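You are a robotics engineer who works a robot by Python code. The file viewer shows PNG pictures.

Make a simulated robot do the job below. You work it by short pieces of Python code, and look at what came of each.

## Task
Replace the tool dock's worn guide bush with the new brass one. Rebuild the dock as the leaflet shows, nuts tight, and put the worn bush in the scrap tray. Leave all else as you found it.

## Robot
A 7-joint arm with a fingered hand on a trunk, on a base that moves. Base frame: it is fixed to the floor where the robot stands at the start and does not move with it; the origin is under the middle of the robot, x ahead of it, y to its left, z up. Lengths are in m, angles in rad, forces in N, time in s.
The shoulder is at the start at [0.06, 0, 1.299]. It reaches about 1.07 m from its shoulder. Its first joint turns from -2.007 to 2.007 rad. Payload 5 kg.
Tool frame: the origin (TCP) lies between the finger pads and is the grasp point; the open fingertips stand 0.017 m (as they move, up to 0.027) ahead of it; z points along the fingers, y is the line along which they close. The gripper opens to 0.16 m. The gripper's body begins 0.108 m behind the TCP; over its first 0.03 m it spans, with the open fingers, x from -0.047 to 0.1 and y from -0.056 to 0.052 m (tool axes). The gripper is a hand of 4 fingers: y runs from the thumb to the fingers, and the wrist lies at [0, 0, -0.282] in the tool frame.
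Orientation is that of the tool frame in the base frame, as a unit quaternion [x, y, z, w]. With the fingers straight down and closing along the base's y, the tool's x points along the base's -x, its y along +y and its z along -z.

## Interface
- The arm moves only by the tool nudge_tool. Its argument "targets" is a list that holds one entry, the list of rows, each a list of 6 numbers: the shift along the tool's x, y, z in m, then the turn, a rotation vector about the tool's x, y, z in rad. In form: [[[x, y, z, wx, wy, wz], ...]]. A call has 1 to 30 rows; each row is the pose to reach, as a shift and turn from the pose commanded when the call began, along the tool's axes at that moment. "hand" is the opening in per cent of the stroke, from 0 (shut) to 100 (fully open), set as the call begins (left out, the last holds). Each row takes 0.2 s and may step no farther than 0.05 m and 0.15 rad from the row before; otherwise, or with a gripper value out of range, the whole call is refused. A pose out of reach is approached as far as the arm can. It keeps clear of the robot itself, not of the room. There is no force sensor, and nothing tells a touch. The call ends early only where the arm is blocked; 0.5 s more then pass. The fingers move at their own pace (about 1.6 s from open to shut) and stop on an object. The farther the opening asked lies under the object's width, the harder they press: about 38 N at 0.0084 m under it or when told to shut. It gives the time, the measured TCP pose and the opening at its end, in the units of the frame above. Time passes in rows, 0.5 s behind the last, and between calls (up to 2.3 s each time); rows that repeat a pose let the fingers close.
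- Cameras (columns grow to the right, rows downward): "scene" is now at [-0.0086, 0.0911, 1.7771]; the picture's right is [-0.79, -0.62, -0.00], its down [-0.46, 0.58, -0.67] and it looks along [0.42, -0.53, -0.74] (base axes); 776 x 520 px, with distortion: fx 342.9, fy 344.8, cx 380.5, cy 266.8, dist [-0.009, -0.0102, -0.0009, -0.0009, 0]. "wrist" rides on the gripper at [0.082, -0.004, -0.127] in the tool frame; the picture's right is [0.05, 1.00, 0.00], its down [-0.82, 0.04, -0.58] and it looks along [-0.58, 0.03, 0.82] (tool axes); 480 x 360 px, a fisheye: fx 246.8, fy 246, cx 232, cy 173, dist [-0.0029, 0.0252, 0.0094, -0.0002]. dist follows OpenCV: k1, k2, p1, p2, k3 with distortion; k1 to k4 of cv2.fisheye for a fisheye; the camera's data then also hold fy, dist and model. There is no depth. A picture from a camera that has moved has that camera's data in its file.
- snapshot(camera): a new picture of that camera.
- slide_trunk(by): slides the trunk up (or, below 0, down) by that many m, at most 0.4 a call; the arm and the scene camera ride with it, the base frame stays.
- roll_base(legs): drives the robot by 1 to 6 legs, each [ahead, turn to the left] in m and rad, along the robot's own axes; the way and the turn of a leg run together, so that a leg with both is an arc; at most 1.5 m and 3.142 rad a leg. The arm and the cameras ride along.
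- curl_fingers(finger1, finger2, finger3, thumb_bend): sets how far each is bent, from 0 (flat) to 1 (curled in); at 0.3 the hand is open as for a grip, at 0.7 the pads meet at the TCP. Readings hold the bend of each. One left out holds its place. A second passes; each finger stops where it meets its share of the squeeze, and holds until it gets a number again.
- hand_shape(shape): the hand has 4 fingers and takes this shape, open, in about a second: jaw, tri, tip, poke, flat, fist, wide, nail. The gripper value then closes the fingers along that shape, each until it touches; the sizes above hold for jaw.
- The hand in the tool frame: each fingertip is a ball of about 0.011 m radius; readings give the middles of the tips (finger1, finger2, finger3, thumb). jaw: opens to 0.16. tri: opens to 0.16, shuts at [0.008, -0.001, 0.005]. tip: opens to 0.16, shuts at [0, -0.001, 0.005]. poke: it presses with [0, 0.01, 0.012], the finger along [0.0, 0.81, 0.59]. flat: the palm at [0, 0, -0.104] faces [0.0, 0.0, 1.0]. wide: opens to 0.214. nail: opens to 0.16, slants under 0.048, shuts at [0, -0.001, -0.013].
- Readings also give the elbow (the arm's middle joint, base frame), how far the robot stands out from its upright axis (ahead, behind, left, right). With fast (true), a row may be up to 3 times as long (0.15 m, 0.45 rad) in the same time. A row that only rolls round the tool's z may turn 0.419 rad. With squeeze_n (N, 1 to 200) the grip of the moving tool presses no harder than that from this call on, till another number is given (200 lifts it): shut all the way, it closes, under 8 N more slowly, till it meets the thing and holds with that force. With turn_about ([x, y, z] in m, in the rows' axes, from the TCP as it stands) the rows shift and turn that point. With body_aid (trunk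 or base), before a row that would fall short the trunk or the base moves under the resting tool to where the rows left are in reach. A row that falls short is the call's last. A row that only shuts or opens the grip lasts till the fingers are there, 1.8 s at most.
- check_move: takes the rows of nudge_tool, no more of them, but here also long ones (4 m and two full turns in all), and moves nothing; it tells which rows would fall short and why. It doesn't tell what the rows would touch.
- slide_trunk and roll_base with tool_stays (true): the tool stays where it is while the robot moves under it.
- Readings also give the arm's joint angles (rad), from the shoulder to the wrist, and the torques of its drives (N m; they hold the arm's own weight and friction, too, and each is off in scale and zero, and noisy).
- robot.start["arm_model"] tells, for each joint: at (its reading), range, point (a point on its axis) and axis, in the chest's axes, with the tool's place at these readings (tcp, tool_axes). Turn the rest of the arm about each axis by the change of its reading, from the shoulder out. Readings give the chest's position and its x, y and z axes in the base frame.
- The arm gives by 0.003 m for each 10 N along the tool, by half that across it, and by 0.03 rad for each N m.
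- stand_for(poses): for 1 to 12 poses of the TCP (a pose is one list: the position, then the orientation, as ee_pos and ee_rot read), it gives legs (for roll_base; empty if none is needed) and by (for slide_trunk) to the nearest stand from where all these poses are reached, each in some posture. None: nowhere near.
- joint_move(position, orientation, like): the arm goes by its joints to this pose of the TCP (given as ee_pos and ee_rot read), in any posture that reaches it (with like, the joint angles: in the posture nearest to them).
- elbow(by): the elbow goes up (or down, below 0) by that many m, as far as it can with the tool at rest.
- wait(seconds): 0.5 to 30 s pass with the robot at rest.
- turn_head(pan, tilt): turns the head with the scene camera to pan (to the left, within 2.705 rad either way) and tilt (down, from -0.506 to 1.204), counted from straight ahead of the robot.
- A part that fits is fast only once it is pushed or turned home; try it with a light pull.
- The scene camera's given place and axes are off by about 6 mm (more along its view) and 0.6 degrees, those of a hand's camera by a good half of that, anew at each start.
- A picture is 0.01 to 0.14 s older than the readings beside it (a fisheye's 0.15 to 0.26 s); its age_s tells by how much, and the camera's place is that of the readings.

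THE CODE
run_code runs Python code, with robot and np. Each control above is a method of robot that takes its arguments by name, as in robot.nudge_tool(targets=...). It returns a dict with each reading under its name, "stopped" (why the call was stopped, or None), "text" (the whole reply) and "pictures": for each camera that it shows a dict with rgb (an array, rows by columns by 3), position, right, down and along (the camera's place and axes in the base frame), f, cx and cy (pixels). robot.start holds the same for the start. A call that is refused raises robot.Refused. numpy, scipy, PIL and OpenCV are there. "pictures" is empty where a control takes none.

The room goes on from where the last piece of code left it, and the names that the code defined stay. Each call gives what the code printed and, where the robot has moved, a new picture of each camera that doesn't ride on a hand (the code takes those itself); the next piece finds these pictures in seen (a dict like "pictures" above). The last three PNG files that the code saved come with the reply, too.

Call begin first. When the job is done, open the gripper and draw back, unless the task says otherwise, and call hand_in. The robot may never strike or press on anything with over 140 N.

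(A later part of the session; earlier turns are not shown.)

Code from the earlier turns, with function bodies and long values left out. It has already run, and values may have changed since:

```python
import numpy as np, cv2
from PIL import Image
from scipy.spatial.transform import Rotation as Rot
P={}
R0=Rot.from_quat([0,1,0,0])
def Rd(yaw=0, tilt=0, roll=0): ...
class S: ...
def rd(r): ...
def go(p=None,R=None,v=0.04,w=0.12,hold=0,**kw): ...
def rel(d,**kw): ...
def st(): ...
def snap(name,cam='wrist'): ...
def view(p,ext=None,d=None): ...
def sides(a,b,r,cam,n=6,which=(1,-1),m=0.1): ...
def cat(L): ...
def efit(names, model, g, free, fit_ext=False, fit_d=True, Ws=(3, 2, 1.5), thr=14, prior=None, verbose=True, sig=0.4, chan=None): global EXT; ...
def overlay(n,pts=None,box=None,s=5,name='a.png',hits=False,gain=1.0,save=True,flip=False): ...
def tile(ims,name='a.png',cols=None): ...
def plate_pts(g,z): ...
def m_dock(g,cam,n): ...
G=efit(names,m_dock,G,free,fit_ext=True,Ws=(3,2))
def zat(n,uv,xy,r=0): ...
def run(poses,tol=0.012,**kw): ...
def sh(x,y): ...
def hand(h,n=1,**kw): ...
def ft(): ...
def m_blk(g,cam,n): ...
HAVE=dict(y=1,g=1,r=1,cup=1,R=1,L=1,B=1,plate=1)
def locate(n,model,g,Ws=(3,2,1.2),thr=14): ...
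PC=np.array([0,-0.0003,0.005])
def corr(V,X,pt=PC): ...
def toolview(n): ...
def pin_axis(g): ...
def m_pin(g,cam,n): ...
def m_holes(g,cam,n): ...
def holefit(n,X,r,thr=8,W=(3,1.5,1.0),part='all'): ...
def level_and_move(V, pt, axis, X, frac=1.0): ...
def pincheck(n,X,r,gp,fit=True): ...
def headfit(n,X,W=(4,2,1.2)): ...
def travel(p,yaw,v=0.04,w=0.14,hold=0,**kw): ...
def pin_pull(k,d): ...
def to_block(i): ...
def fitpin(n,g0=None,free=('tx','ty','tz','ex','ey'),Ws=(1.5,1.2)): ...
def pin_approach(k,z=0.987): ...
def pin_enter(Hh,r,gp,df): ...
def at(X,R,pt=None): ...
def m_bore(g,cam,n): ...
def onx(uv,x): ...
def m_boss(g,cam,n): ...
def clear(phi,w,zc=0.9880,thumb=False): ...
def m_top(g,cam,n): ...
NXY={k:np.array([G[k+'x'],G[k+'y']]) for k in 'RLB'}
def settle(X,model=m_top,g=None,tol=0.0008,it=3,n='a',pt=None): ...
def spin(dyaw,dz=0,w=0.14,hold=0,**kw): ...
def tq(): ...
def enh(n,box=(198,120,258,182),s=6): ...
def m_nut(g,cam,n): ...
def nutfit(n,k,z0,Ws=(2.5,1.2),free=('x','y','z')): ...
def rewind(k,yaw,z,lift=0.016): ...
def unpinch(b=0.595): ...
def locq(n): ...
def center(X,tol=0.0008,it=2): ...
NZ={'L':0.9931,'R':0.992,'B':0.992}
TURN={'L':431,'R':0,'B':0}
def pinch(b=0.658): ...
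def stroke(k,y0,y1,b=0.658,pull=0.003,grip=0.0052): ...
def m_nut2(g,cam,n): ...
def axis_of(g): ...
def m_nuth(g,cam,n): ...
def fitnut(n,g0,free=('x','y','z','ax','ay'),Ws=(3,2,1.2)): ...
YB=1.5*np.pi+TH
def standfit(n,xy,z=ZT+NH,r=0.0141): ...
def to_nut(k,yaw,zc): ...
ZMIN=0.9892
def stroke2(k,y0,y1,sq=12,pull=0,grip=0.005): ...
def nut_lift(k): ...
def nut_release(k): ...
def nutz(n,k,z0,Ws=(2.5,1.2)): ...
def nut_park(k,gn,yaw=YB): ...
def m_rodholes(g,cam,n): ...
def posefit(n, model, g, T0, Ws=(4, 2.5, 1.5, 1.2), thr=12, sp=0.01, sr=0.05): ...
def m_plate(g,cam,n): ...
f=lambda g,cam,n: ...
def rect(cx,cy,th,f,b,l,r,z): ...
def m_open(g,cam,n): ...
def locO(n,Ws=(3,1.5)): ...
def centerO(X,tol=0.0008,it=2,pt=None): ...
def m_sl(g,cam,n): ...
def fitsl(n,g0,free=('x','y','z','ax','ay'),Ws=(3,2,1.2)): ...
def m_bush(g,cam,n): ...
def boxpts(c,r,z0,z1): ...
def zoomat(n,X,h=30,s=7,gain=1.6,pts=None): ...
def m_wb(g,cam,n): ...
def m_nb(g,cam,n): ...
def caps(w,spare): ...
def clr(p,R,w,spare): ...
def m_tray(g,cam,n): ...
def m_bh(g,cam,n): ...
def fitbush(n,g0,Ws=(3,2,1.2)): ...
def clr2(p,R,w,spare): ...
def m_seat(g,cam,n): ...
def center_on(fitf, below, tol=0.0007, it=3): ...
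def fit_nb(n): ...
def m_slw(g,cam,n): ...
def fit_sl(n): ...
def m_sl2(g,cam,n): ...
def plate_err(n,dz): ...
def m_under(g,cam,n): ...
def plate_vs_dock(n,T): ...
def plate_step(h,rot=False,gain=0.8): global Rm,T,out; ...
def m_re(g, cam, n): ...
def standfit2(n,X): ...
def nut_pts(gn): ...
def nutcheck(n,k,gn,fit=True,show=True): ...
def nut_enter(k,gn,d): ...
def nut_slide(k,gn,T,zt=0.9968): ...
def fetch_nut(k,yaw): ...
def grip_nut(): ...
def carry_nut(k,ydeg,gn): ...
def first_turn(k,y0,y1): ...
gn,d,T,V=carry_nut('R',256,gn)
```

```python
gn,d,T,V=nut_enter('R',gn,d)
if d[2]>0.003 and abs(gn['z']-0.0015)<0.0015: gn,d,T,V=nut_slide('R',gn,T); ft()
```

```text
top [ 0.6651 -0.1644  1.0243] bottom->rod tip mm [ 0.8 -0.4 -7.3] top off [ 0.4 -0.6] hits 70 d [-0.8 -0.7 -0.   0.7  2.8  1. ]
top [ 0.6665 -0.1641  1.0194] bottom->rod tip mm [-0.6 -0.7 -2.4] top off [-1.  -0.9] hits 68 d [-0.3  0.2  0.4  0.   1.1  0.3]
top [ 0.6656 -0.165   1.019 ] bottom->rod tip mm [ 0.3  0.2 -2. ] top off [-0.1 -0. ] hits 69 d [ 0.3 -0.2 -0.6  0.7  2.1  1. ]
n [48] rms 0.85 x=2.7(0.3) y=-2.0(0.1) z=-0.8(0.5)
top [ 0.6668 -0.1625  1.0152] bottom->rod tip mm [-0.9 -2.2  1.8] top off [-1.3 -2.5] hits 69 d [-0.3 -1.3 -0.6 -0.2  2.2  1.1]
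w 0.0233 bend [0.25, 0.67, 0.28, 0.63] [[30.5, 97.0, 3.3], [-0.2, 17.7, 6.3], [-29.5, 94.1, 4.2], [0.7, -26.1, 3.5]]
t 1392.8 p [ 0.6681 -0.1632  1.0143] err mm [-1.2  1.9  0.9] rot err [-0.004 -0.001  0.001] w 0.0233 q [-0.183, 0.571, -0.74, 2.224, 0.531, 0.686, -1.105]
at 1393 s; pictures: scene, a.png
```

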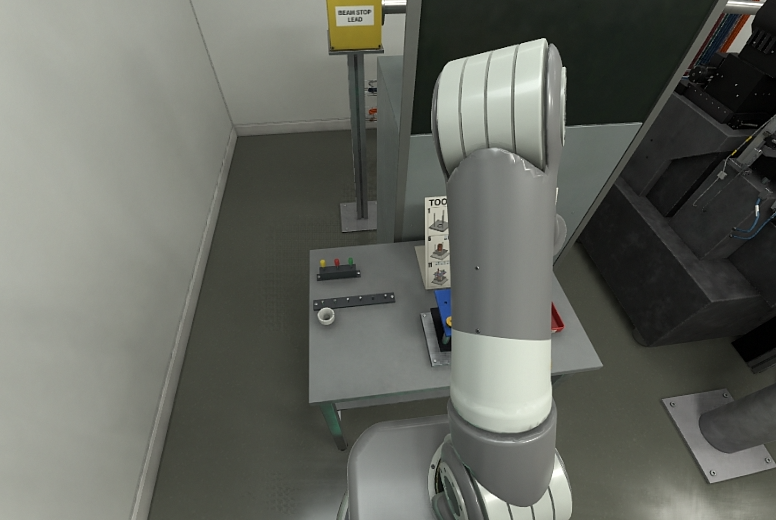

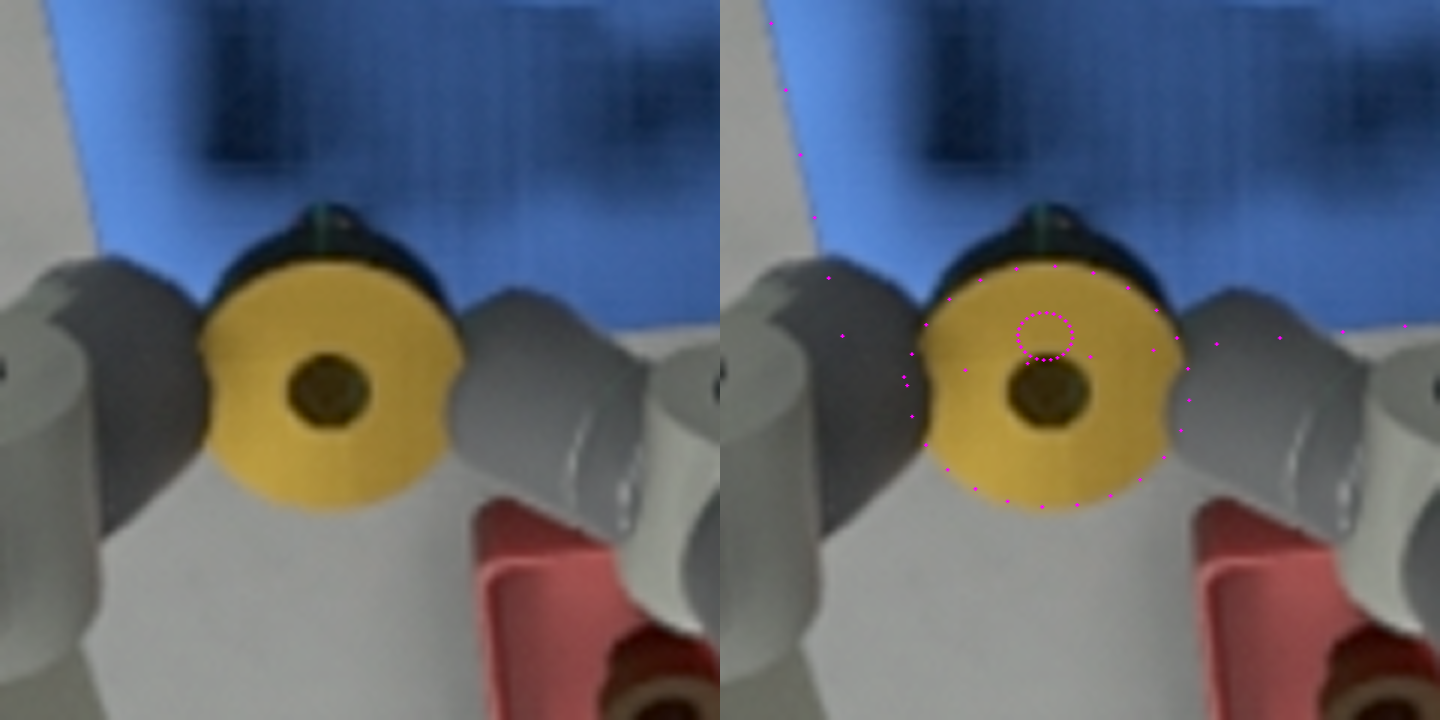

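```python
g2=fitnut('a',dict(x=0.0012,y=-0.002,z=0.0018,ax=-0.008,ay=-0.002,rb=0.0041)); top,a,bot=nut_pts(g2); V=view(P['a'])
print(a,'top',V['tp']+V['tR'].apply(top),'bot',V['tp']+V['tR'].apply(bot),NXY['R'])
tile([overlay('a',None,s=8,box=(185,115,265,195),save=False,gain=1.8),overlay('a_T',m_nuth(g2,view(P['a_T'])['position'],'a')[0],s=8,box=(185,115,265,195),save=False,gain=1.8)])
```

```text
n [52] rms 0.48 x=1.1(0.2) y=-2.0(0.1) z=2.1(0.4) ax=-9.9(1.0) ay=-2.8(1.3)
[-0.0987 -0.0284  0.9947] top [ 0.6664 -0.164   1.0123] bot [ 0.6654 -0.1657  0.9945] [ 0.6655 -0.165 ]
at 1393 s; pictures: a.png
```

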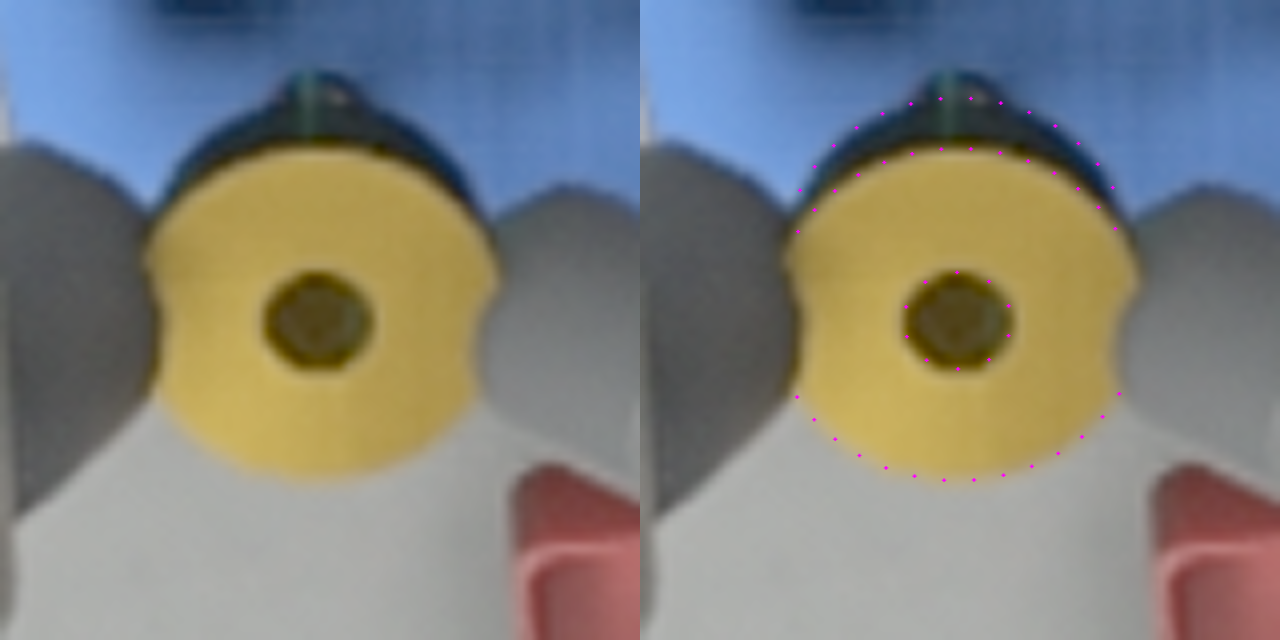

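```python
def nutcheck2(k,gn):
    snap('a'); V=locq('a'); gn=fitnut('a',gn); top,a,bot=nut_pts(gn); T=V['tp']+V['tR'].apply(top); Bt=V['tp']+V['tR'].apply(bot)
    print('top z %.4f'%T[2],'top off',np.round((NXY[k]-T[:2])*1e3,1),'bot off',np.round((NXY[k]-Bt[:2])*1e3,1),'axis',np.round(V['tR'].apply(a),3)); return gn,T,V
rel([-0.0007,-0.0018,0],hold=4); gn,T,V=nutcheck2('R',g2)
for it in range(7):
    zt=0.9968; dz=max(zt-T[2],-0.003); dd=(NXY['R']-T[:2])*0.6; z0=T[2]
    rel([dd[0],dd[1],dz],v=0.0015,hold=3); gn,T,V=nutcheck2('R',gn)
    if T[2]<zt+0.0008 or gn['z']<-0.0005: break
st(); ft()
tile([overlay('a',None,s=8,box=(185,115,265,195),save=False,gain=1.8),overlay('a_T',m_nuth(gn,view(P['a_T'])['position'],'a')[0],s=8,box=(185,115,265,195),save=False,gain=1.8)])
```

```text
n [51] rms 0.43 x=0.9(0.2) y=-2.0(0.1) z=2.0(0.5) ax=-2.2(0.9) ay=-2.3(1.3)
top z 1.0113 top off [-1.   1.3] bot off [-0.5  1.6] axis [-0.027 -0.019 -0.999]
n [50] rms 0.42 x=1.1(0.2) y=-1.9(0.1) z=1.9(0.5) ax=-6.9(1.0) ay=-1.6(1.3)
top z 1.0091 top off [ 0.1 -0.3] bot off [0.6 1. ] axis [-0.029 -0.068 -0.997]
n [50] rms 0.47 x=1.0(0.3) y=-1.9(0.1) z=1.8(0.5) ax=-2.2(1.0) ay=-2.6(1.3)
top z 1.0062 top off [-0.2  0.8] bot off [0.4 1.1] axis [-0.03  -0.019 -0.999]
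n [50] rms 0.46 x=0.9(0.3) y=-1.9(0.1) z=1.9(0.5) ax=-2.2(1.0) ay=-2.2(1.3)
top z 1.0036 top off [0.6 0.8] bot off [1.  1.2] axis [-0.026 -0.02  -0.999]
n [44] rms 0.48 x=1.0(0.3) y=-1.9(0.1) z=1.7(0.5) ax=-1.8(1.0) ay=-3.0(1.4)
top z 1.0000 top off [-0.2  0.1] bot off [0.3 0.4] axis [-0.033 -0.015 -0.999]
n [46] rms 0.48 x=1.0(0.3) y=-1.7(0.1) z=1.8(0.5) ax=-4.4(1.1) ay=-2.7(1.6)
top z 0.9968 top off [0.1 0.2] bot off [0.7 1. ] axis [-0.035 -0.042 -0.999]
t 1400.5 p [ 0.6666 -0.1661  0.9984] err mm [-1.6 -0.9  0. ] rot err [-0.004 -0.001  0.001] w 0.0229 q [-0.145, 0.597, -0.698, 2.225, 0.581, 0.649, -1.133]
w 0.0229 bend [0.25, 0.66, 0.28, 0.63] [[29.6, 97.0, 3.2], [-0.2, 17.7, 6.3], [-29.5, 94.1, 4.2], [0.1, -25.1, 4.2]]
at 1401 s; pictures: scene, a.png
```

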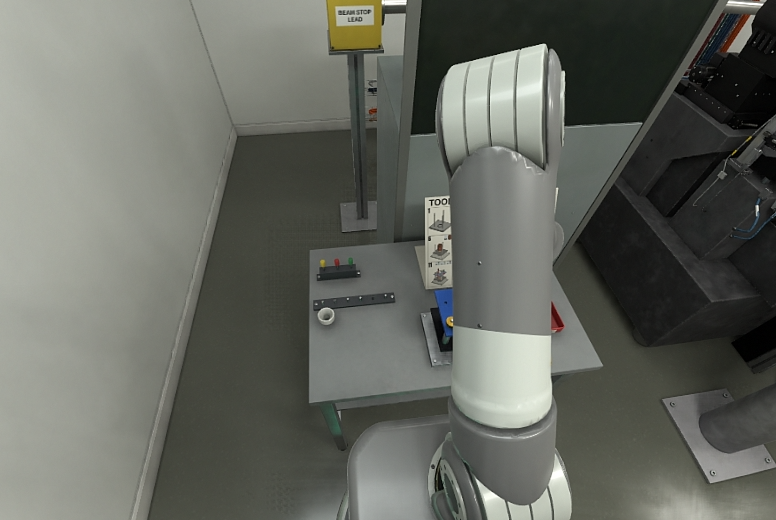

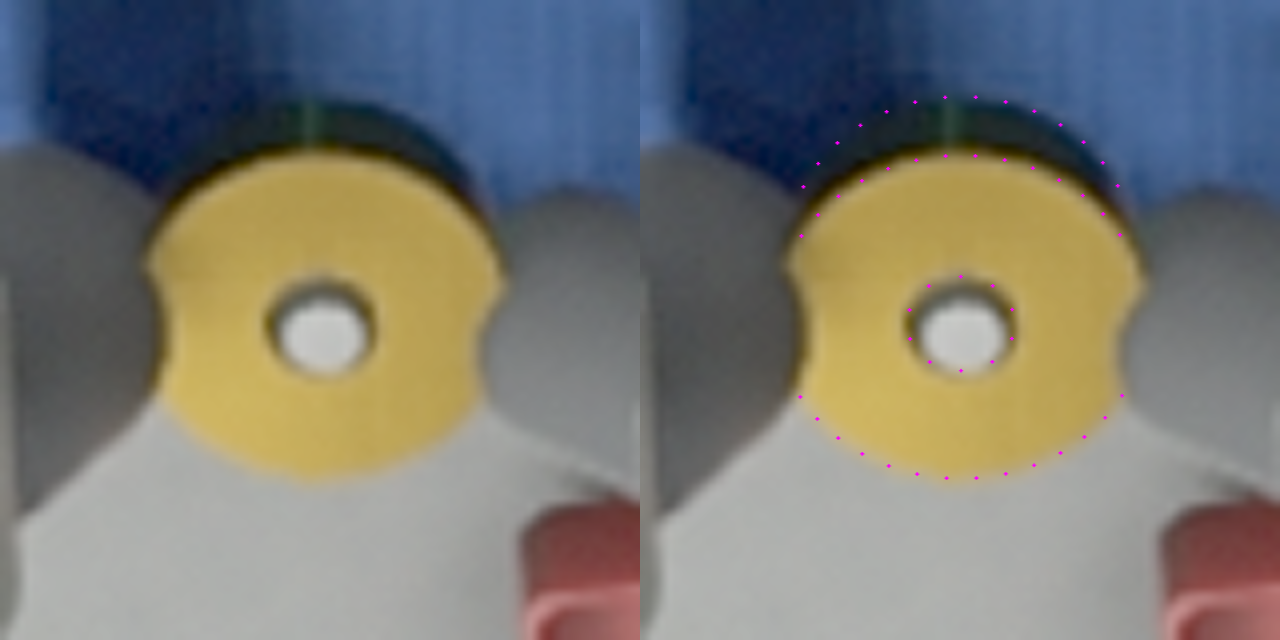

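```python
def spin_pt(dyaw,pt,dz=0,w=0.14,hold=0,**kw):
    n=max(1,int(np.ceil(abs(dyaw)/w))); c=S.cp+S.cR.apply(pt); ps=[]
    for i in range(1,n+1):
        R=Rot.from_euler('z',dyaw*i/n)*S.cR; ps.append((c+[0,0,dz*i/n]-R.apply(pt),R))
    S.yaw+=dyaw; return run(ps+[ps[-1]]*hold,**kw)
k='R'; HAVE[k]=2; print('z',nutz('a',k,0.997))
spin_pt(np.radians(62-256),[0.001,-0.0018,0.005],dz=-0.0014,w=0.14,hold=2); tq(); snap('n1'); locq('n1'); NZ[k]=nutz('n1',k,0.9965); print(NZ[k]); TURN[k]=62-256
hand(26,n=3); snap('n2'); locq('n2'); print('released',nutz('n2',k,NZ[k]))
for i in range(6):
    if NZ[k]<0.9929: break
    stroke2(k,256,62)
tile([zoomat('n1',[*NXY[k],0.993],h=45,s=7),zoomat('a',[*NXY[k],0.993],h=45,s=7)])
```

```text
z 0.9974574208222284
tq [-0.76, -18.68, -11.36, -3.24, -0.02, 0.16, 0.16]
0.9965239446003321
released 0.9963672847079998
R turn -388 z 996.1 -> 995.8 pull 995.8 tq [-0.32, 0.77, 0.15] off [-0.2  0.1 -0.1] w 0.0243 0.0228 q -0.595 1.637
R turn -582 z 995.5 -> 995.2 pull 995.2 tq [-1.27, -0.01, 0.13] off [-0.  -0.6  0.2] w 0.0241 0.0237 q -0.583 1.655
R turn -776 z 994.9 -> 994.3 pull 994.3 tq [0.85, 0.92, 0.09] off [-0.1 -0.4 -0.5] w 0.0251 0.025 q -0.572 1.667
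R turn -970 z 994.1 -> 993.8 pull 993.8 tq [-0.03, 1.27, 0.17] off [-0.6 -0.4 -0.3] w 0.0224 0.0223 q -0.569 1.672
R turn -1164 z 993.6 -> 993.0 pull 993.0 tq [-0.28, 0.79, 0.12] off [ 0.4 -0.1 -0.6] w 0.0226 0.0232 q -0.565 1.695
R turn -1358 z 992.8 -> 992.4 pull 992.4 tq [0.19, 0.92, 0.03] off [ 0.3 -0.2 -0.6] w 0.0248 0.024 q -0.557 1.695
at 1497 s; pictures: scene, a.png
```

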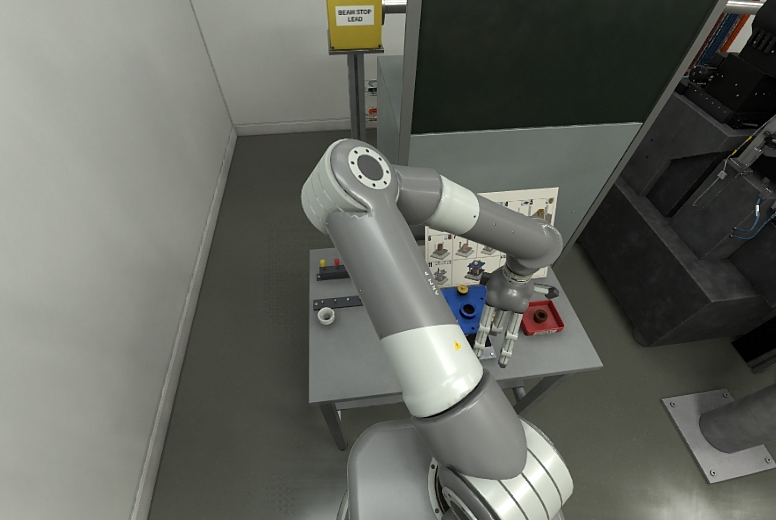

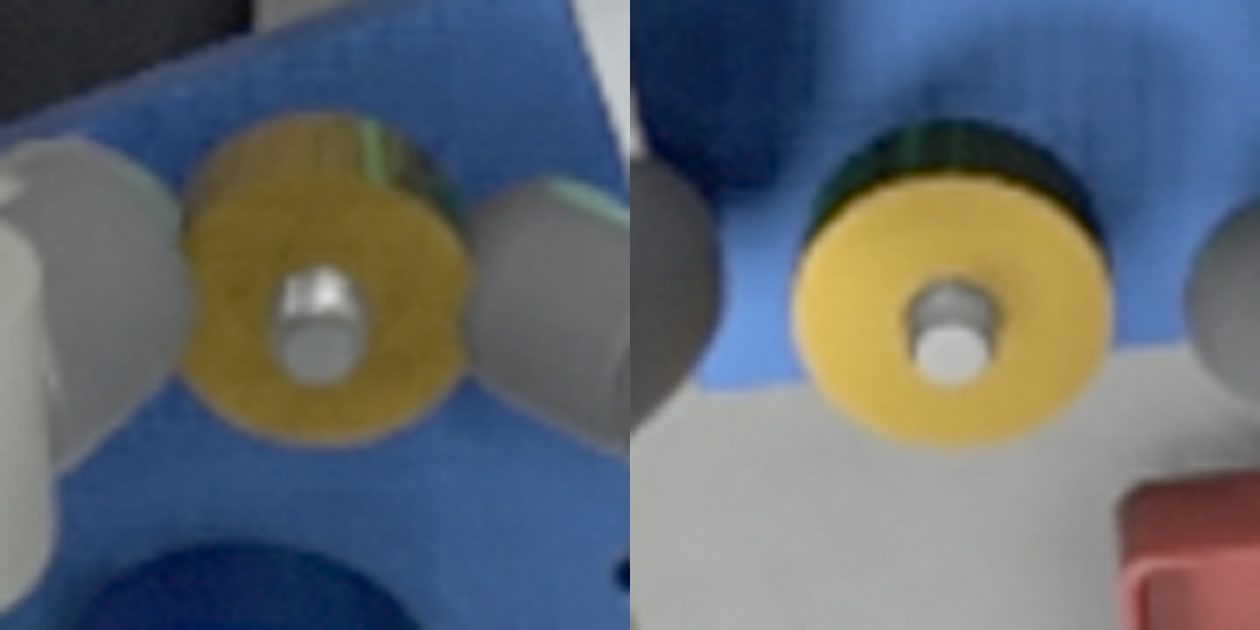

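```python
def tighten(k,y0,y1,sq=18,step=24,lim=0.75):
    zc=ZMIN
    rewind(k,np.radians(y0),zc); V,d=center([*NXY[k],zc]); z0=nutz('a',k,NZ[k]); P[k+'_pre']=P['a']
    hand(0,n=1,squeeze_n=sq); hand(0,n=4); print('start z %.2f'%(z0*1e3),'off',np.round(d*1e3,1),'w',S.r['width'],'tq7',S.r['joint torques'][6])
    n=int(round(abs(y1-y0)/step))
    for i in range(n):
        spin(np.radians((y1-y0)/n),w=0.14,hold=1); t=S.r['joint torques'][6]; f=np.array(S.r['fingertips'])*1e3
        snap('n1'); locq('n1'); z=nutz('n1',k,z0)
        print(' yaw %.0f tq7 %.2f  yawerr %.3f  f2x %.1f thx %.1f w %.1f z %.2f'%(np.degrees(S.yaw),t,(S.R*S.cR.inv()).as_rotvec()[2],f[1,0],f[3,0],S.r['width']*1e3,z*1e3))
        if abs(t)>lim: break
    hand(26,n=3); snap('n2'); locq('n2'); print('released z %.2f'%(nutz('n2',k,z0)*1e3))
tighten('R',256,64,sq=18)
```

```text
start z 992.14 off [-0.1 -0.7  0. ] w 0.0249 tq7 0.12
 yaw 232 tq7 0.10  yawerr 0.001  f2x 0.3 thx 0.3 w 24.4 z 992.54
 yaw 208 tq7 0.13  yawerr -0.002  f2x 0.3 thx 0.3 w 23.5 z 993.79
 yaw 184 tq7 0.19  yawerr 0.004  f2x -0.4 thx -0.1 w 22.8 z 993.36
 yaw 160 tq7 0.21  yawerr -0.003  f2x -0.4 thx -0.1 w 23.7 z 992.07
 yaw 136 tq7 0.26  yawerr 0.001  f2x -0.5 thx -0.1 w 23.8 z 991.88
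 yaw 112 tq7 0.24  yawerr 0.000  f2x -0.5 thx -0.1 w 23.8 z 991.78
 yaw 88 tq7 0.08  yawerr 0.001  f2x -0.5 thx -0.1 w 23.7 z 992.03
 yaw 64 tq7 0.22  yawerr 0.005  f2x -0.5 thx -0.1 w 23.7 z 991.90
released z 991.79
at 1517 s; pictures: scene
```

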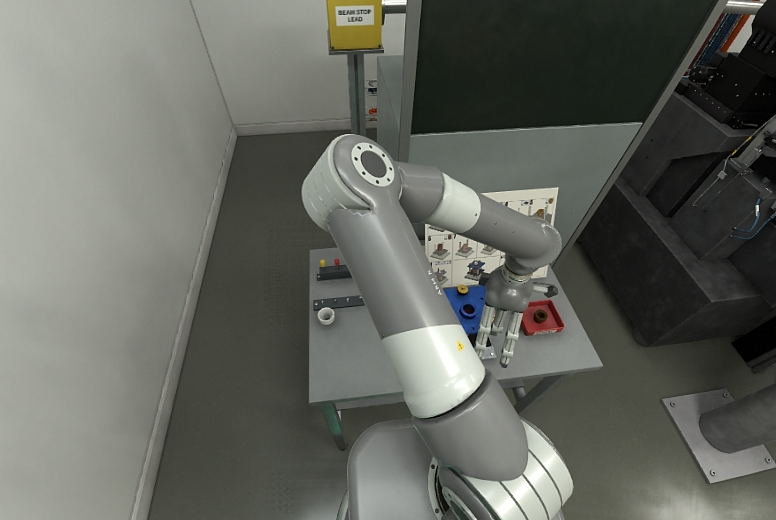

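```python
NZ['R']=0.9918
tighten('R',256,64,sq=30)
print('orig',nutz('R_tight','R',0.992), 'yaw',np.degrees((P['R_tight']['cR']*R0.inv()).as_rotvec()[2]))
tile([zoomat('R_tight',[*NXY['R'],0.993],h=40,s=6),zoomat('R_pre',[*NXY['R'],0.993],h=40,s=6),zoomat('n1',[*NXY['R'],0.993],h=40,s=6)])
```

```text
start z 991.65 off [-0.2 -0.3 -0.3] w 0.0231 tq7 0.02
 yaw 232 tq7 0.26  yawerr 0.001  f2x -0.1 thx 0.3 w 22.6 z 991.84
 yaw 208 tq7 0.26  yawerr 0.002  f2x -0.1 thx 0.3 w 22.1 z 993.42
 yaw 184 tq7 0.38  yawerr 0.002  f2x -0.1 thx 0.3 w 22.1 z 994.08
 yaw 160 tq7 0.38  yawerr 0.007  f2x -0.1 thx 0.3 w 21.9 z 991.66
 yaw 136 tq7 0.48  yawerr 0.005  f2x -0.3 thx 0.3 w 21.7 z 991.55
 yaw 112 tq7 0.46  yawerr 0.003  f2x -0.3 thx -0.2 w 20.2 z 991.61
 yaw 88 tq7 0.39  yawerr 0.004  f2x -0.3 thx 0.0 w 20.2 z 991.42
 yaw 64 tq7 0.50  yawerr 0.000  f2x -0.1 thx -0.3 w 19.6 z 991.83
released z 991.88
orig 0.9919926326373057 yaw 59.99999999999996
at 1536 s; pictures: scene, a.png
```

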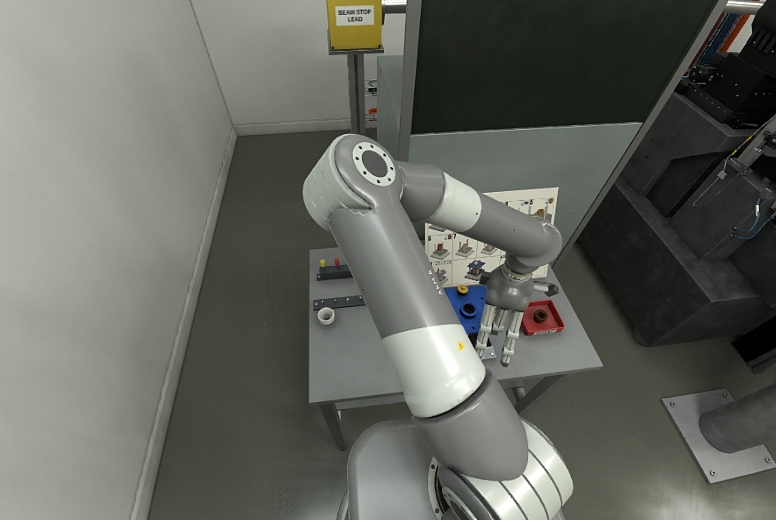

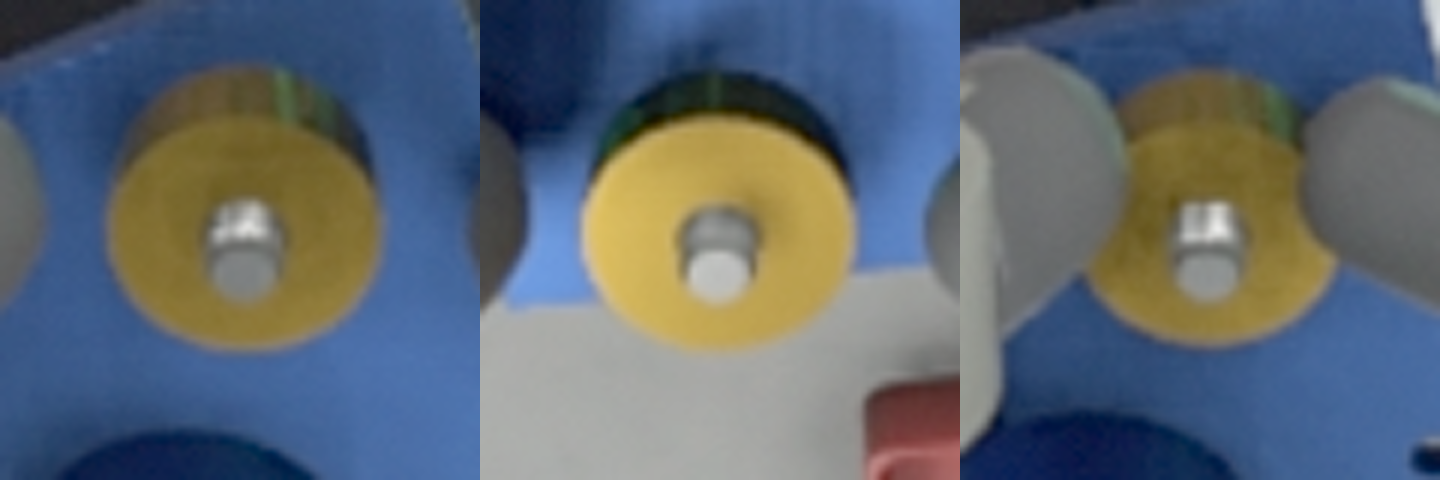

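```python
def over_nut(k,ydeg):
    y=np.radians(ydeg); rel([0,0,0.02],v=0.008); rel([0,0,max(0,1.07-S.cp[2])],v=0.04); travel(at([*NXY[k],1.06],Rd(y)),y,w=0.14)
    go(at([*NXY[k],1.008],Rd(y)),v=0.015,hold=3); V,d=center([*NXY[k],1.008],it=1); print(np.round(d*1e3,1))
over_nut('B',378); tighten('B',378,162,sq=18)
```

```text
[ 0.4 -0.1  0.7]
start z 992.33 off [ 0.2 -0.5  0. ] w 0.018 tq7 0.07
 yaw 354 tq7 0.22  yawerr -0.003  f2x 0.4 thx -0.2 w 17.5 z 992.28
 yaw 330 tq7 0.23  yawerr -0.007  f2x 0.1 thx -0.5 w 17.2 z 992.51
 yaw 306 tq7 0.26  yawerr -0.002  f2x -0.4 thx -0.5 w 17.1 z 993.31
 yaw 282 tq7 0.23  yawerr -0.004  f2x -0.4 thx -0.5 w 17.0 z 992.08
 yaw 258 tq7 0.20  yawerr -0.000  f2x -0.4 thx -0.5 w 17.0 z 992.03
 yaw 234 tq7 0.18  yawerr -0.004  f2x -0.4 thx -0.5 w 17.3 z 992.28
 yaw 210 tq7 0.19  yawerr -0.004  f2x -0.3 thx -0.5 w 16.8 z 994.31
 yaw 186 tq7 0.21  yawerr -0.003  f2x -0.3 thx -0.5 w 16.5 z 993.86
 yaw 162 tq7 0.15  yawerr -0.001  f2x -0.3 thx -0.5 w 16.3 z 991.83
released z 992.04
at 1568 s; pictures: scene
```

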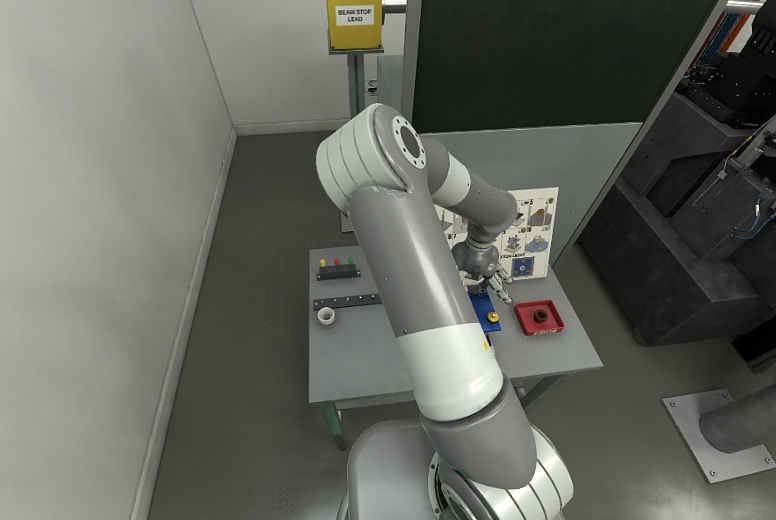

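```python
NZ['B']=0.9919
tighten('B',378,162,sq=30)
print('orig',nutz('B_tight','B',0.992), 'yaw',np.degrees((P['B_tight']['cR']*R0.inv()).as_rotvec()[2]))
tile([zoomat('B_tight',[*NXY['B'],0.993],h=40,s=6),zoomat('n2',[*NXY['B'],0.993],h=40,s=6),zoomat('n1',[*NXY['B'],0.993],h=40,s=6)])
```

```text
start z 991.56 off [ 0.7  0.5 -0.6] w 0.0232 tq7 0.24
 yaw 354 tq7 0.24  yawerr 0.001  f2x 0.5 thx 0.2 w 23.2 z 991.63
 yaw 330 tq7 0.35  yawerr 0.002  f2x 0.5 thx 0.2 w 23.5 z 991.52
 yaw 306 tq7 0.45  yawerr -0.000  f2x 0.5 thx 0.2 w 23.5 z 991.82
 yaw 282 tq7 0.50  yawerr 0.006  f2x 0.5 thx 0.2 w 23.5 z 991.81
 yaw 258 tq7 0.58  yawerr 0.004  f2x 0.5 thx 0.2 w 23.1 z 991.54
 yaw 234 tq7 0.18  yawerr 0.002  f2x -0.1 thx -0.5 w 22.5 z 991.91
 yaw 210 tq7 0.30  yawerr -0.002  f2x -0.1 thx -0.5 w 22.6 z 993.06
 yaw 186 tq7 0.28  yawerr 0.001  f2x 0.3 thx -0.4 w 22.6 z 993.80
 yaw 162 tq7 0.47  yawerr 0.003  f2x 0.2 thx -0.1 w 21.9 z 991.54
released z 991.58
orig 0.991881606062855 yaw 150.0
at 1589 s; pictures: scene, a.png
```

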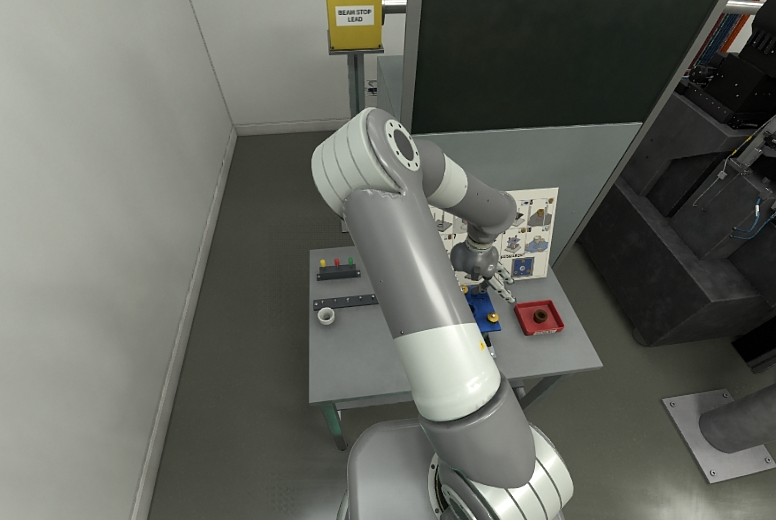

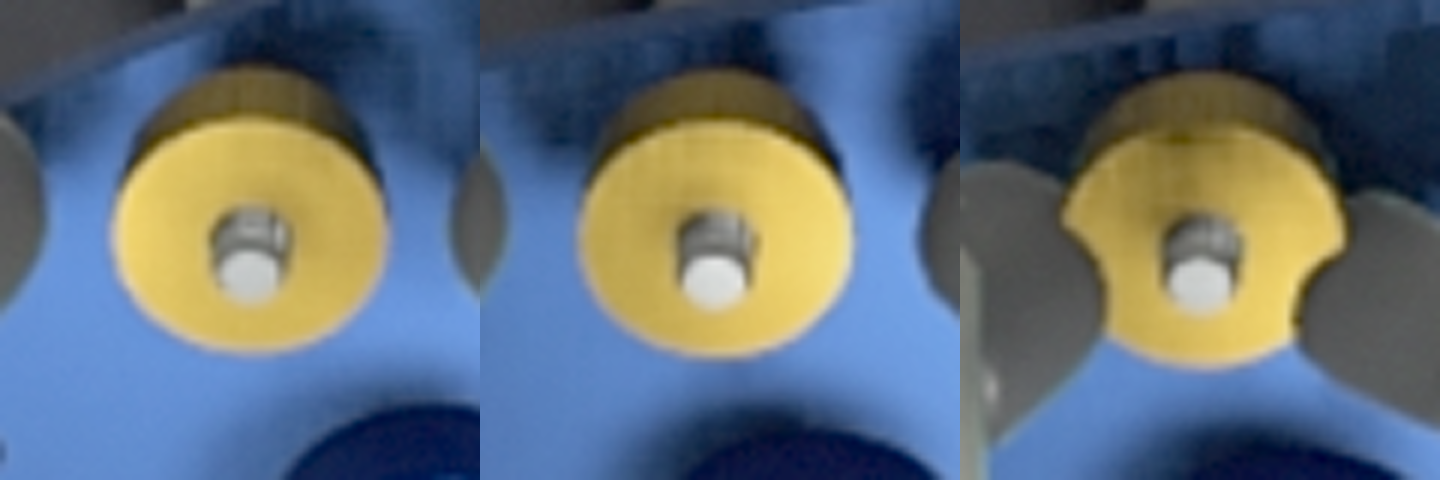

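```python
over_nut('L',420); tighten('L',420,270,sq=18,step=25); NZ['L']=0.992
tighten('L',420,270,sq=28,step=25)
tile([zoomat('L_pre',[*NXY['L'],0.993],h=40,s=6),zoomat('n2',[*NXY['L'],0.993],h=40,s=6),zoomat('n1',[*NXY['L'],0.993],h=40,s=6)])
```

```text
[ 1.1 -0.8 -0.4]
start z 992.38 off [ 0.3 -0.6 -0. ] w 0.018 tq7 0.18
 yaw 395 tq7 0.10  yawerr -0.003  f2x -0.4 thx 0.2 w 17.4 z 992.37
 yaw 370 tq7 0.25  yawerr 0.002  f2x -0.4 thx 0.2 w 17.4 z 992.46
 yaw 345 tq7 0.12  yawerr -0.001  f2x -0.4 thx 0.2 w 17.3 z 992.56
 yaw 320 tq7 0.07  yawerr -0.009  f2x -0.4 thx 0.3 w 16.9 z 992.54
 yaw 295 tq7 0.05  yawerr -0.006  f2x -0.4 thx 0.3 w 16.9 z 992.73
 yaw 270 tq7 0.16  yawerr -0.001  f2x -0.4 thx 0.2 w 16.8 z 992.21
released z 992.20
start z 991.90 off [-0.7  0.  -0.8] w 0.0238 tq7 0.07
 yaw 395 tq7 0.10  yawerr -0.002  f2x 0.3 thx 0.1 w 19.9 z 991.86
 yaw 370 tq7 0.15  yawerr 0.002  f2x 0.3 thx -0.4 w 18.7 z 992.00
 yaw 345 tq7 0.16  yawerr 0.003  f2x 0.3 thx -0.4 w 18.3 z 992.17
 yaw 320 tq7 0.25  yawerr 0.002  f2x 0.3 thx -0.4 w 18.1 z 992.03
 yaw 295 tq7 0.37  yawerr 0.000  f2x 0.3 thx -0.4 w 18.0 z 992.01
 yaw 270 tq7 0.41  yawerr -0.003  f2x 0.3 thx -0.4 w 17.9 z 991.74
released z 991.76
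at 1636 s; pictures: scene, a.png
```

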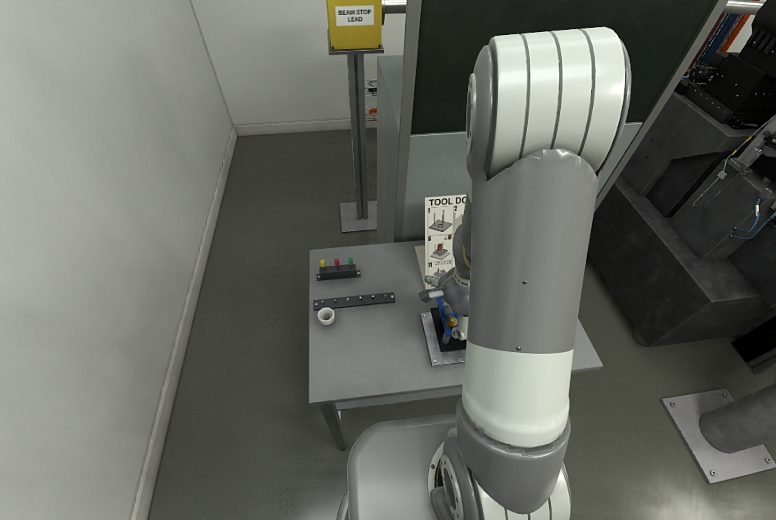

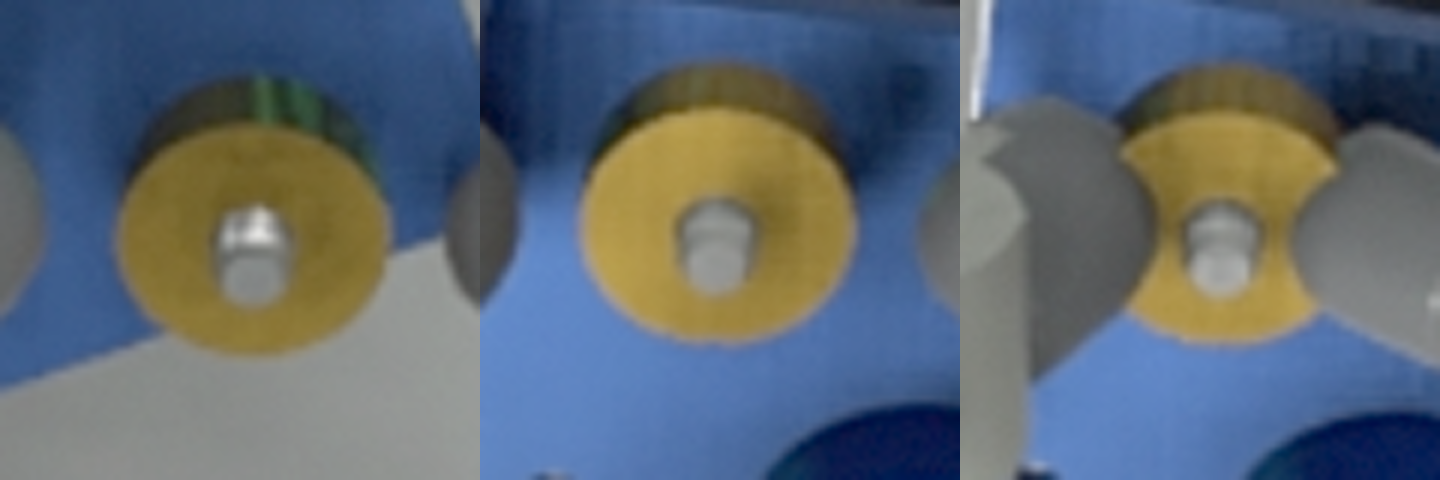

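```python
NZ['L']=0.9917
tighten('L',420,270,sq=30,step=25)
tile([zoomat('L_pre',[*NXY['L'],0.993],h=40,s=6),zoomat('n2',[*NXY['L'],0.993],h=40,s=6),zoomat('n1',[*NXY['L'],0.993],h=40,s=6)])
```

```text
start z 991.51 off [-0.4 -0.3  0. ] w 0.0214 tq7 0.01
 yaw 395 tq7 0.25  yawerr 0.003  f2x -0.1 thx 0.3 w 20.3 z 991.44
 yaw 370 tq7 0.10  yawerr 0.002  f2x 0.7 thx 0.3 w 19.9 z 991.74
 yaw 345 tq7 0.41  yawerr 0.001  f2x -0.5 thx 0.7 w 20.0 z 991.80
 yaw 320 tq7 0.50  yawerr 0.008  f2x 0.0 thx 0.7 w 19.8 z 991.66
 yaw 295 tq7 0.63  yawerr 0.016  f2x 0.2 thx 0.7 w 19.6 z 991.61
 yaw 270 tq7 0.42  yawerr 0.006  f2x 0.2 thx 0.7 w 18.9 z 991.63
released z 991.67
at 1654 s; pictures: scene, a.png
```

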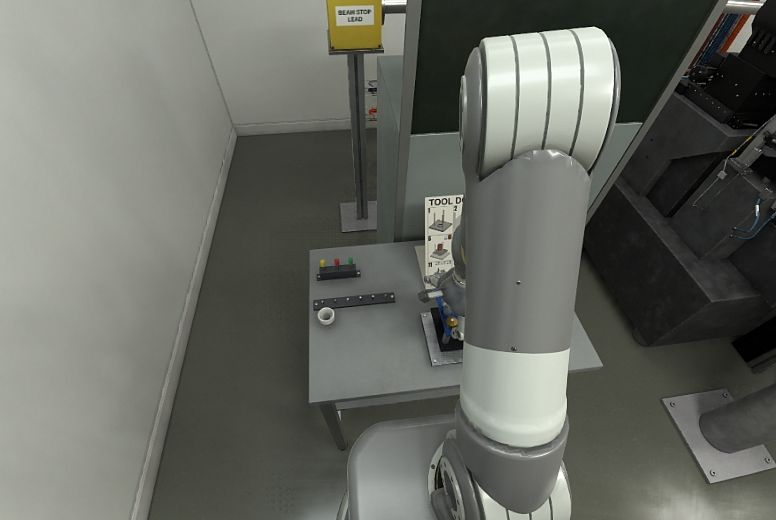

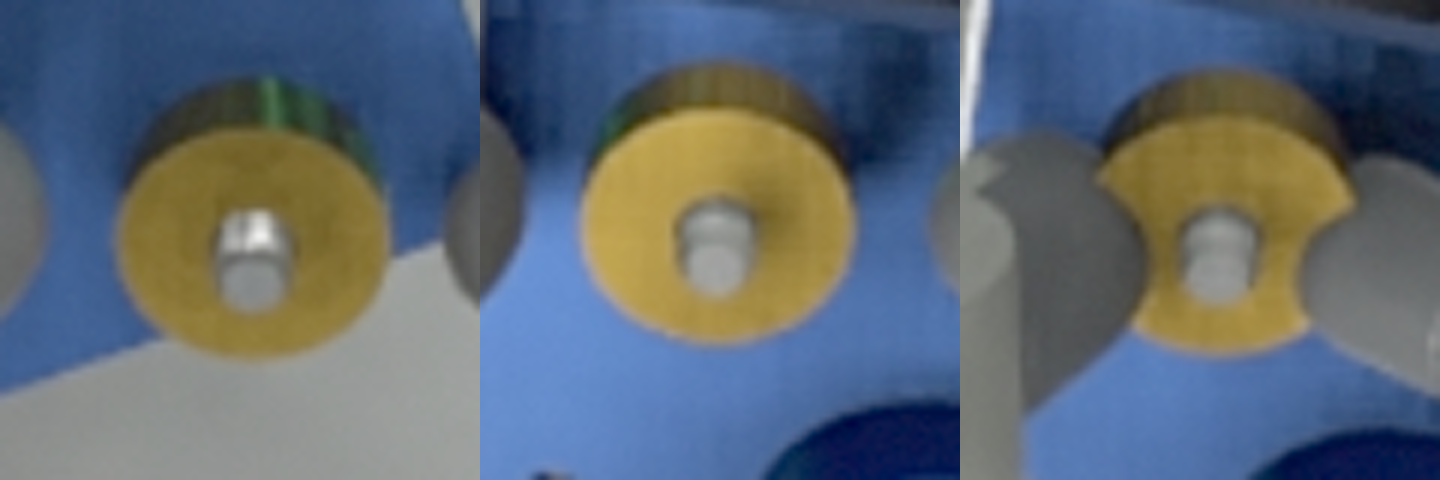

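```python
over_nut('R',176); NZ['R']=0.9917; tighten('R',176,64,sq=30,step=22)
tile([zoomat('R_tight',[*NXY['R'],0.993],h=40,s=6),zoomat('n2',[*NXY['R'],0.993],h=40,s=6),zoomat('n1',[*NXY['R'],0.993],h=40,s=6)])
```

```text
[-0.  -0.5 -0.1]
start z 991.90 off [ 0.2  0.4 -0.3] w 0.0222 tq7 0.26
 yaw 154 tq7 0.21  yawerr 0.009  f2x -0.5 thx -0.3 w 21.7 z 991.78
 yaw 131 tq7 0.03  yawerr 0.004  f2x 0.0 thx 0.0 w 20.2 z 992.06
 yaw 109 tq7 0.44  yawerr 0.006  f2x 0.5 thx 0.0 w 19.5 z 991.81
STOPPED/SHORT None
time: 1671.8
ee_pos: [0.6648, -0.1823, 0.9946]
ee_rot: [-0.683, 0.73, -0.007, -0.002]
width: 0.0159
shape: tip
bend: [0.27, 0.7, 0.27, 0.66]
fingertips: [[0.0299, 0.0945, 0.0053], [-0.0005, 0.0115, 0.0033], [-0.0301, 0.0946, 0.0043], [0.0005, -0.0147, 0.0002]]
joint angles: [-0.408, 0.841, -1.058, 2.217, 0.888, 0.916, 1.449]
joint torques: [-9.54, -22.79, 3.49, -2.06, 0.68, 7.38, 0.26]
elbow: [0.6107, 0.1184, 1.5395]
joints allow a turn about the tool's z of: [2.269, -6.283]
trunk travel left (down, up): [-0.903, 0.087]
robot x, y, heading: [0.2515, 0.0604, -0.084]
stands out: [0.507, 0.302, 0.345, 0.345]
chest position: [0.2527, 0.0569, 1.2936]
chest axes: [[0.9964, -0.0849, -0.0005], [0.0849, 0.9964, 0.0028], [0.0002, -0.0028, 1.0]]
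head pan, tilt: [-0.099, 0.901]
Traceback (most recent call last):
  File "code145", line 1, in <module>
    over_nut('R',176); NZ['R']=0.9917; tighten('R',176,64,sq=30,step=22)
                                       ~~~~~~~^^^^^^^^^^^^^^^^^^^^^^^^^^
  File "code139", line 7, in tighten
    spin(np.radians((y1-y0)/n),w=0.14,hold=1); t=S.r['joint torques'][6]; f=np.array(S.r['fingertips'])*1e3
    ~~~~^^^^^^^^^^^^^^^^^^^^^^^^^^^^^^^^^^^^^
  File "code54", line 8, in spin
    S.yaw+=dyaw; return run(ps+[ps[-1]]*hold,**kw)
                        ~~~^^^^^^^^^^^^^^^^^^^^^^^
  File "code17", line 13, in run
    print('STOPPED/SHORT',r['stopped']); print(r['text']); S.cp=S.p.copy(); S.cR=S.R; raise RuntimeError('stopped')
                                                                                      ^^^^^^^^^^^^^^^^^^^^^^^^^^^^^
RuntimeError: stopped
at 1672 s; pictures: scene
```

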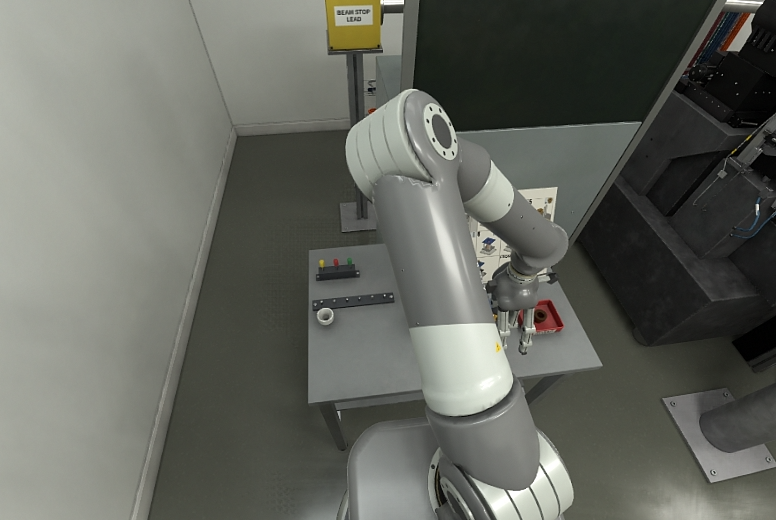

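```python
c=P['n1']['cp']+P['n1']['cR'].apply(PC); Rn_=Rot.from_euler('z',np.radians((64-176)/5))*P['n1']['cR']
cp_=c-Rn_.apply(PC); print(cp_, np.degrees(S.yaw))
r=rd(robot.nudge_tool(targets=[[[0,0,0,0,0,0]]*5],hand=28,squeeze_n=12))
print(S.p, (S.p-cp_)*1e3, (S.R*Rn_.inv()).as_rotvec()); tq(); ft()
if np.linalg.norm(S.p-cp_)<0.004: S.cp,S.cR=cp_,Rn_; print('cmd restored')
snap('a'); V=locq('a'); print('z',nutz('a','R',0.9917),P['a']['d']*1e3)
overlay('a',m_top(G,V['position'],'a')[0],box=(0,0,480,360),s=2,name='b.png');
tile([zoomat('a',[*NXY['R'],0.993],h=50,s=6)])
```

```text
[ 0.6662 -0.167   0.9935] 86.39999999999996
[ 0.6662 -0.1675  0.9948] [ 0.0269 -0.5347  1.3266] [ 0.0013 -0.0043  0.0006]
tq [0.51, -19.05, -7.92, -5.21, -0.09, -0.09, 0.15]
w 0.046 bend [0.03, 0.59, 0.01, 0.58] [[29.8, 121.4, -12.7], [0.7, 33.5, 6.3], [-30.0, 126.0, -15.2], [-0.9, -36.1, 3.4]]
cmd restored
z 0.9919362551745515 [-0.282   0.8465  0.8285  0.3572  0.1225  1.6966]
at 1675 s; pictures: scene, b.png, a.png
```

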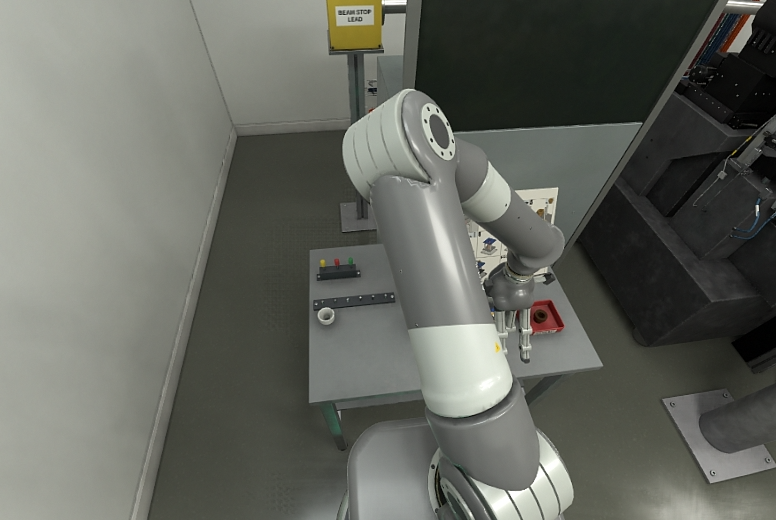

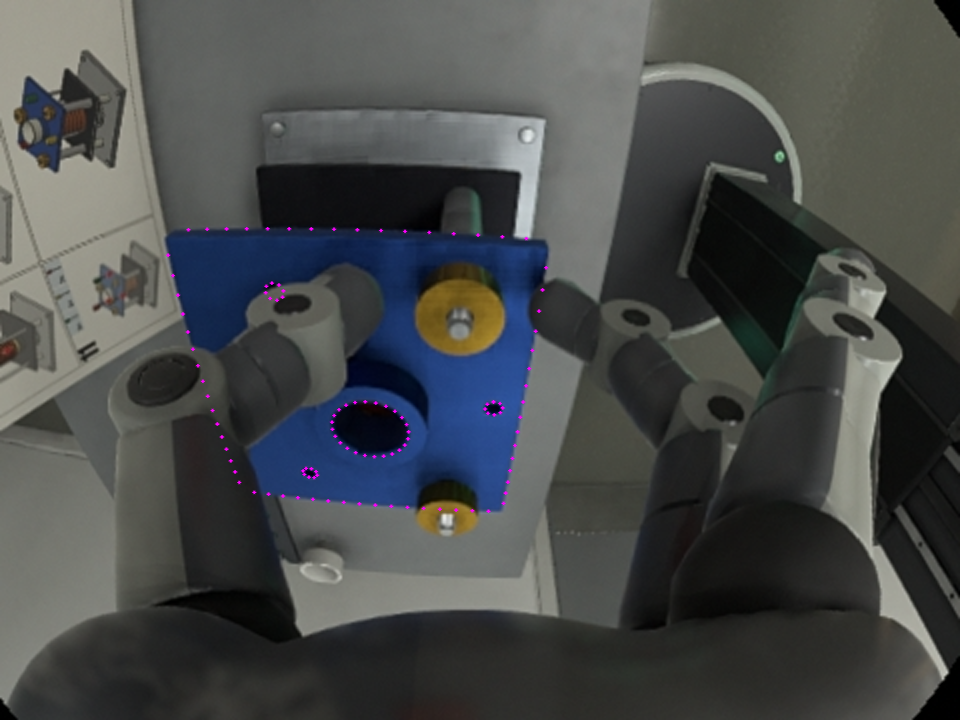

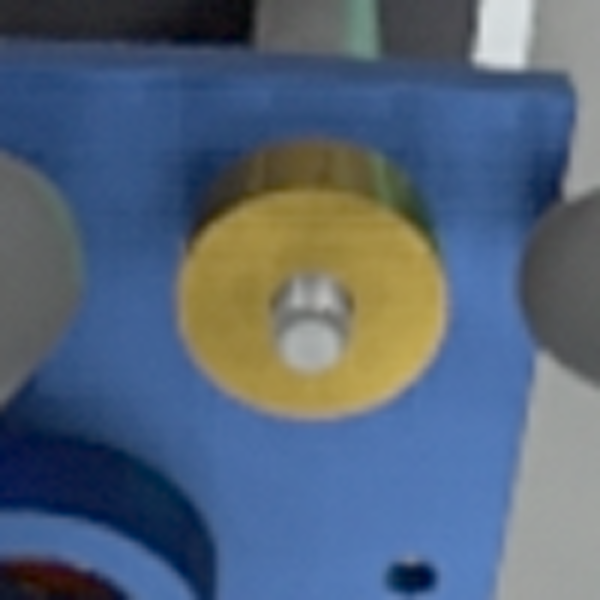

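```python
tighten('R',256,176,sq=24,step=20)
rewind('R',np.radians(256),ZMIN+0.002); snap('a'); locq('a'); print('z at 256',nutz('a','R',0.9917))
tile([zoomat('R_pre',[*NXY['R'],0.993],h=40,s=6),zoomat('a',[*NXY['R'],0.993],h=40,s=6),zoomat('n1',[*NXY['R'],0.993],h=40,s=6)])
```

```text
start z 991.41 off [0.6 0.3 0.1] w 0.0242 tq7 0.21
 yaw 236 tq7 0.38  yawerr -0.001  f2x -0.1 thx 0.5 w 23.4 z 991.57
 yaw 216 tq7 0.63  yawerr 0.008  f2x -0.2 thx 0.5 w 23.3 z 994.32
 yaw 196 tq7 0.47  yawerr 0.004  f2x -0.5 thx 0.5 w 22.8 z 993.67
 yaw 176 tq7 0.32  yawerr 0.006  f2x -0.2 thx 0.5 w 23.1 z 991.76
released z 991.79
z at 256 0.9915848381134279
at 1692 s; pictures: scene, a.png
```

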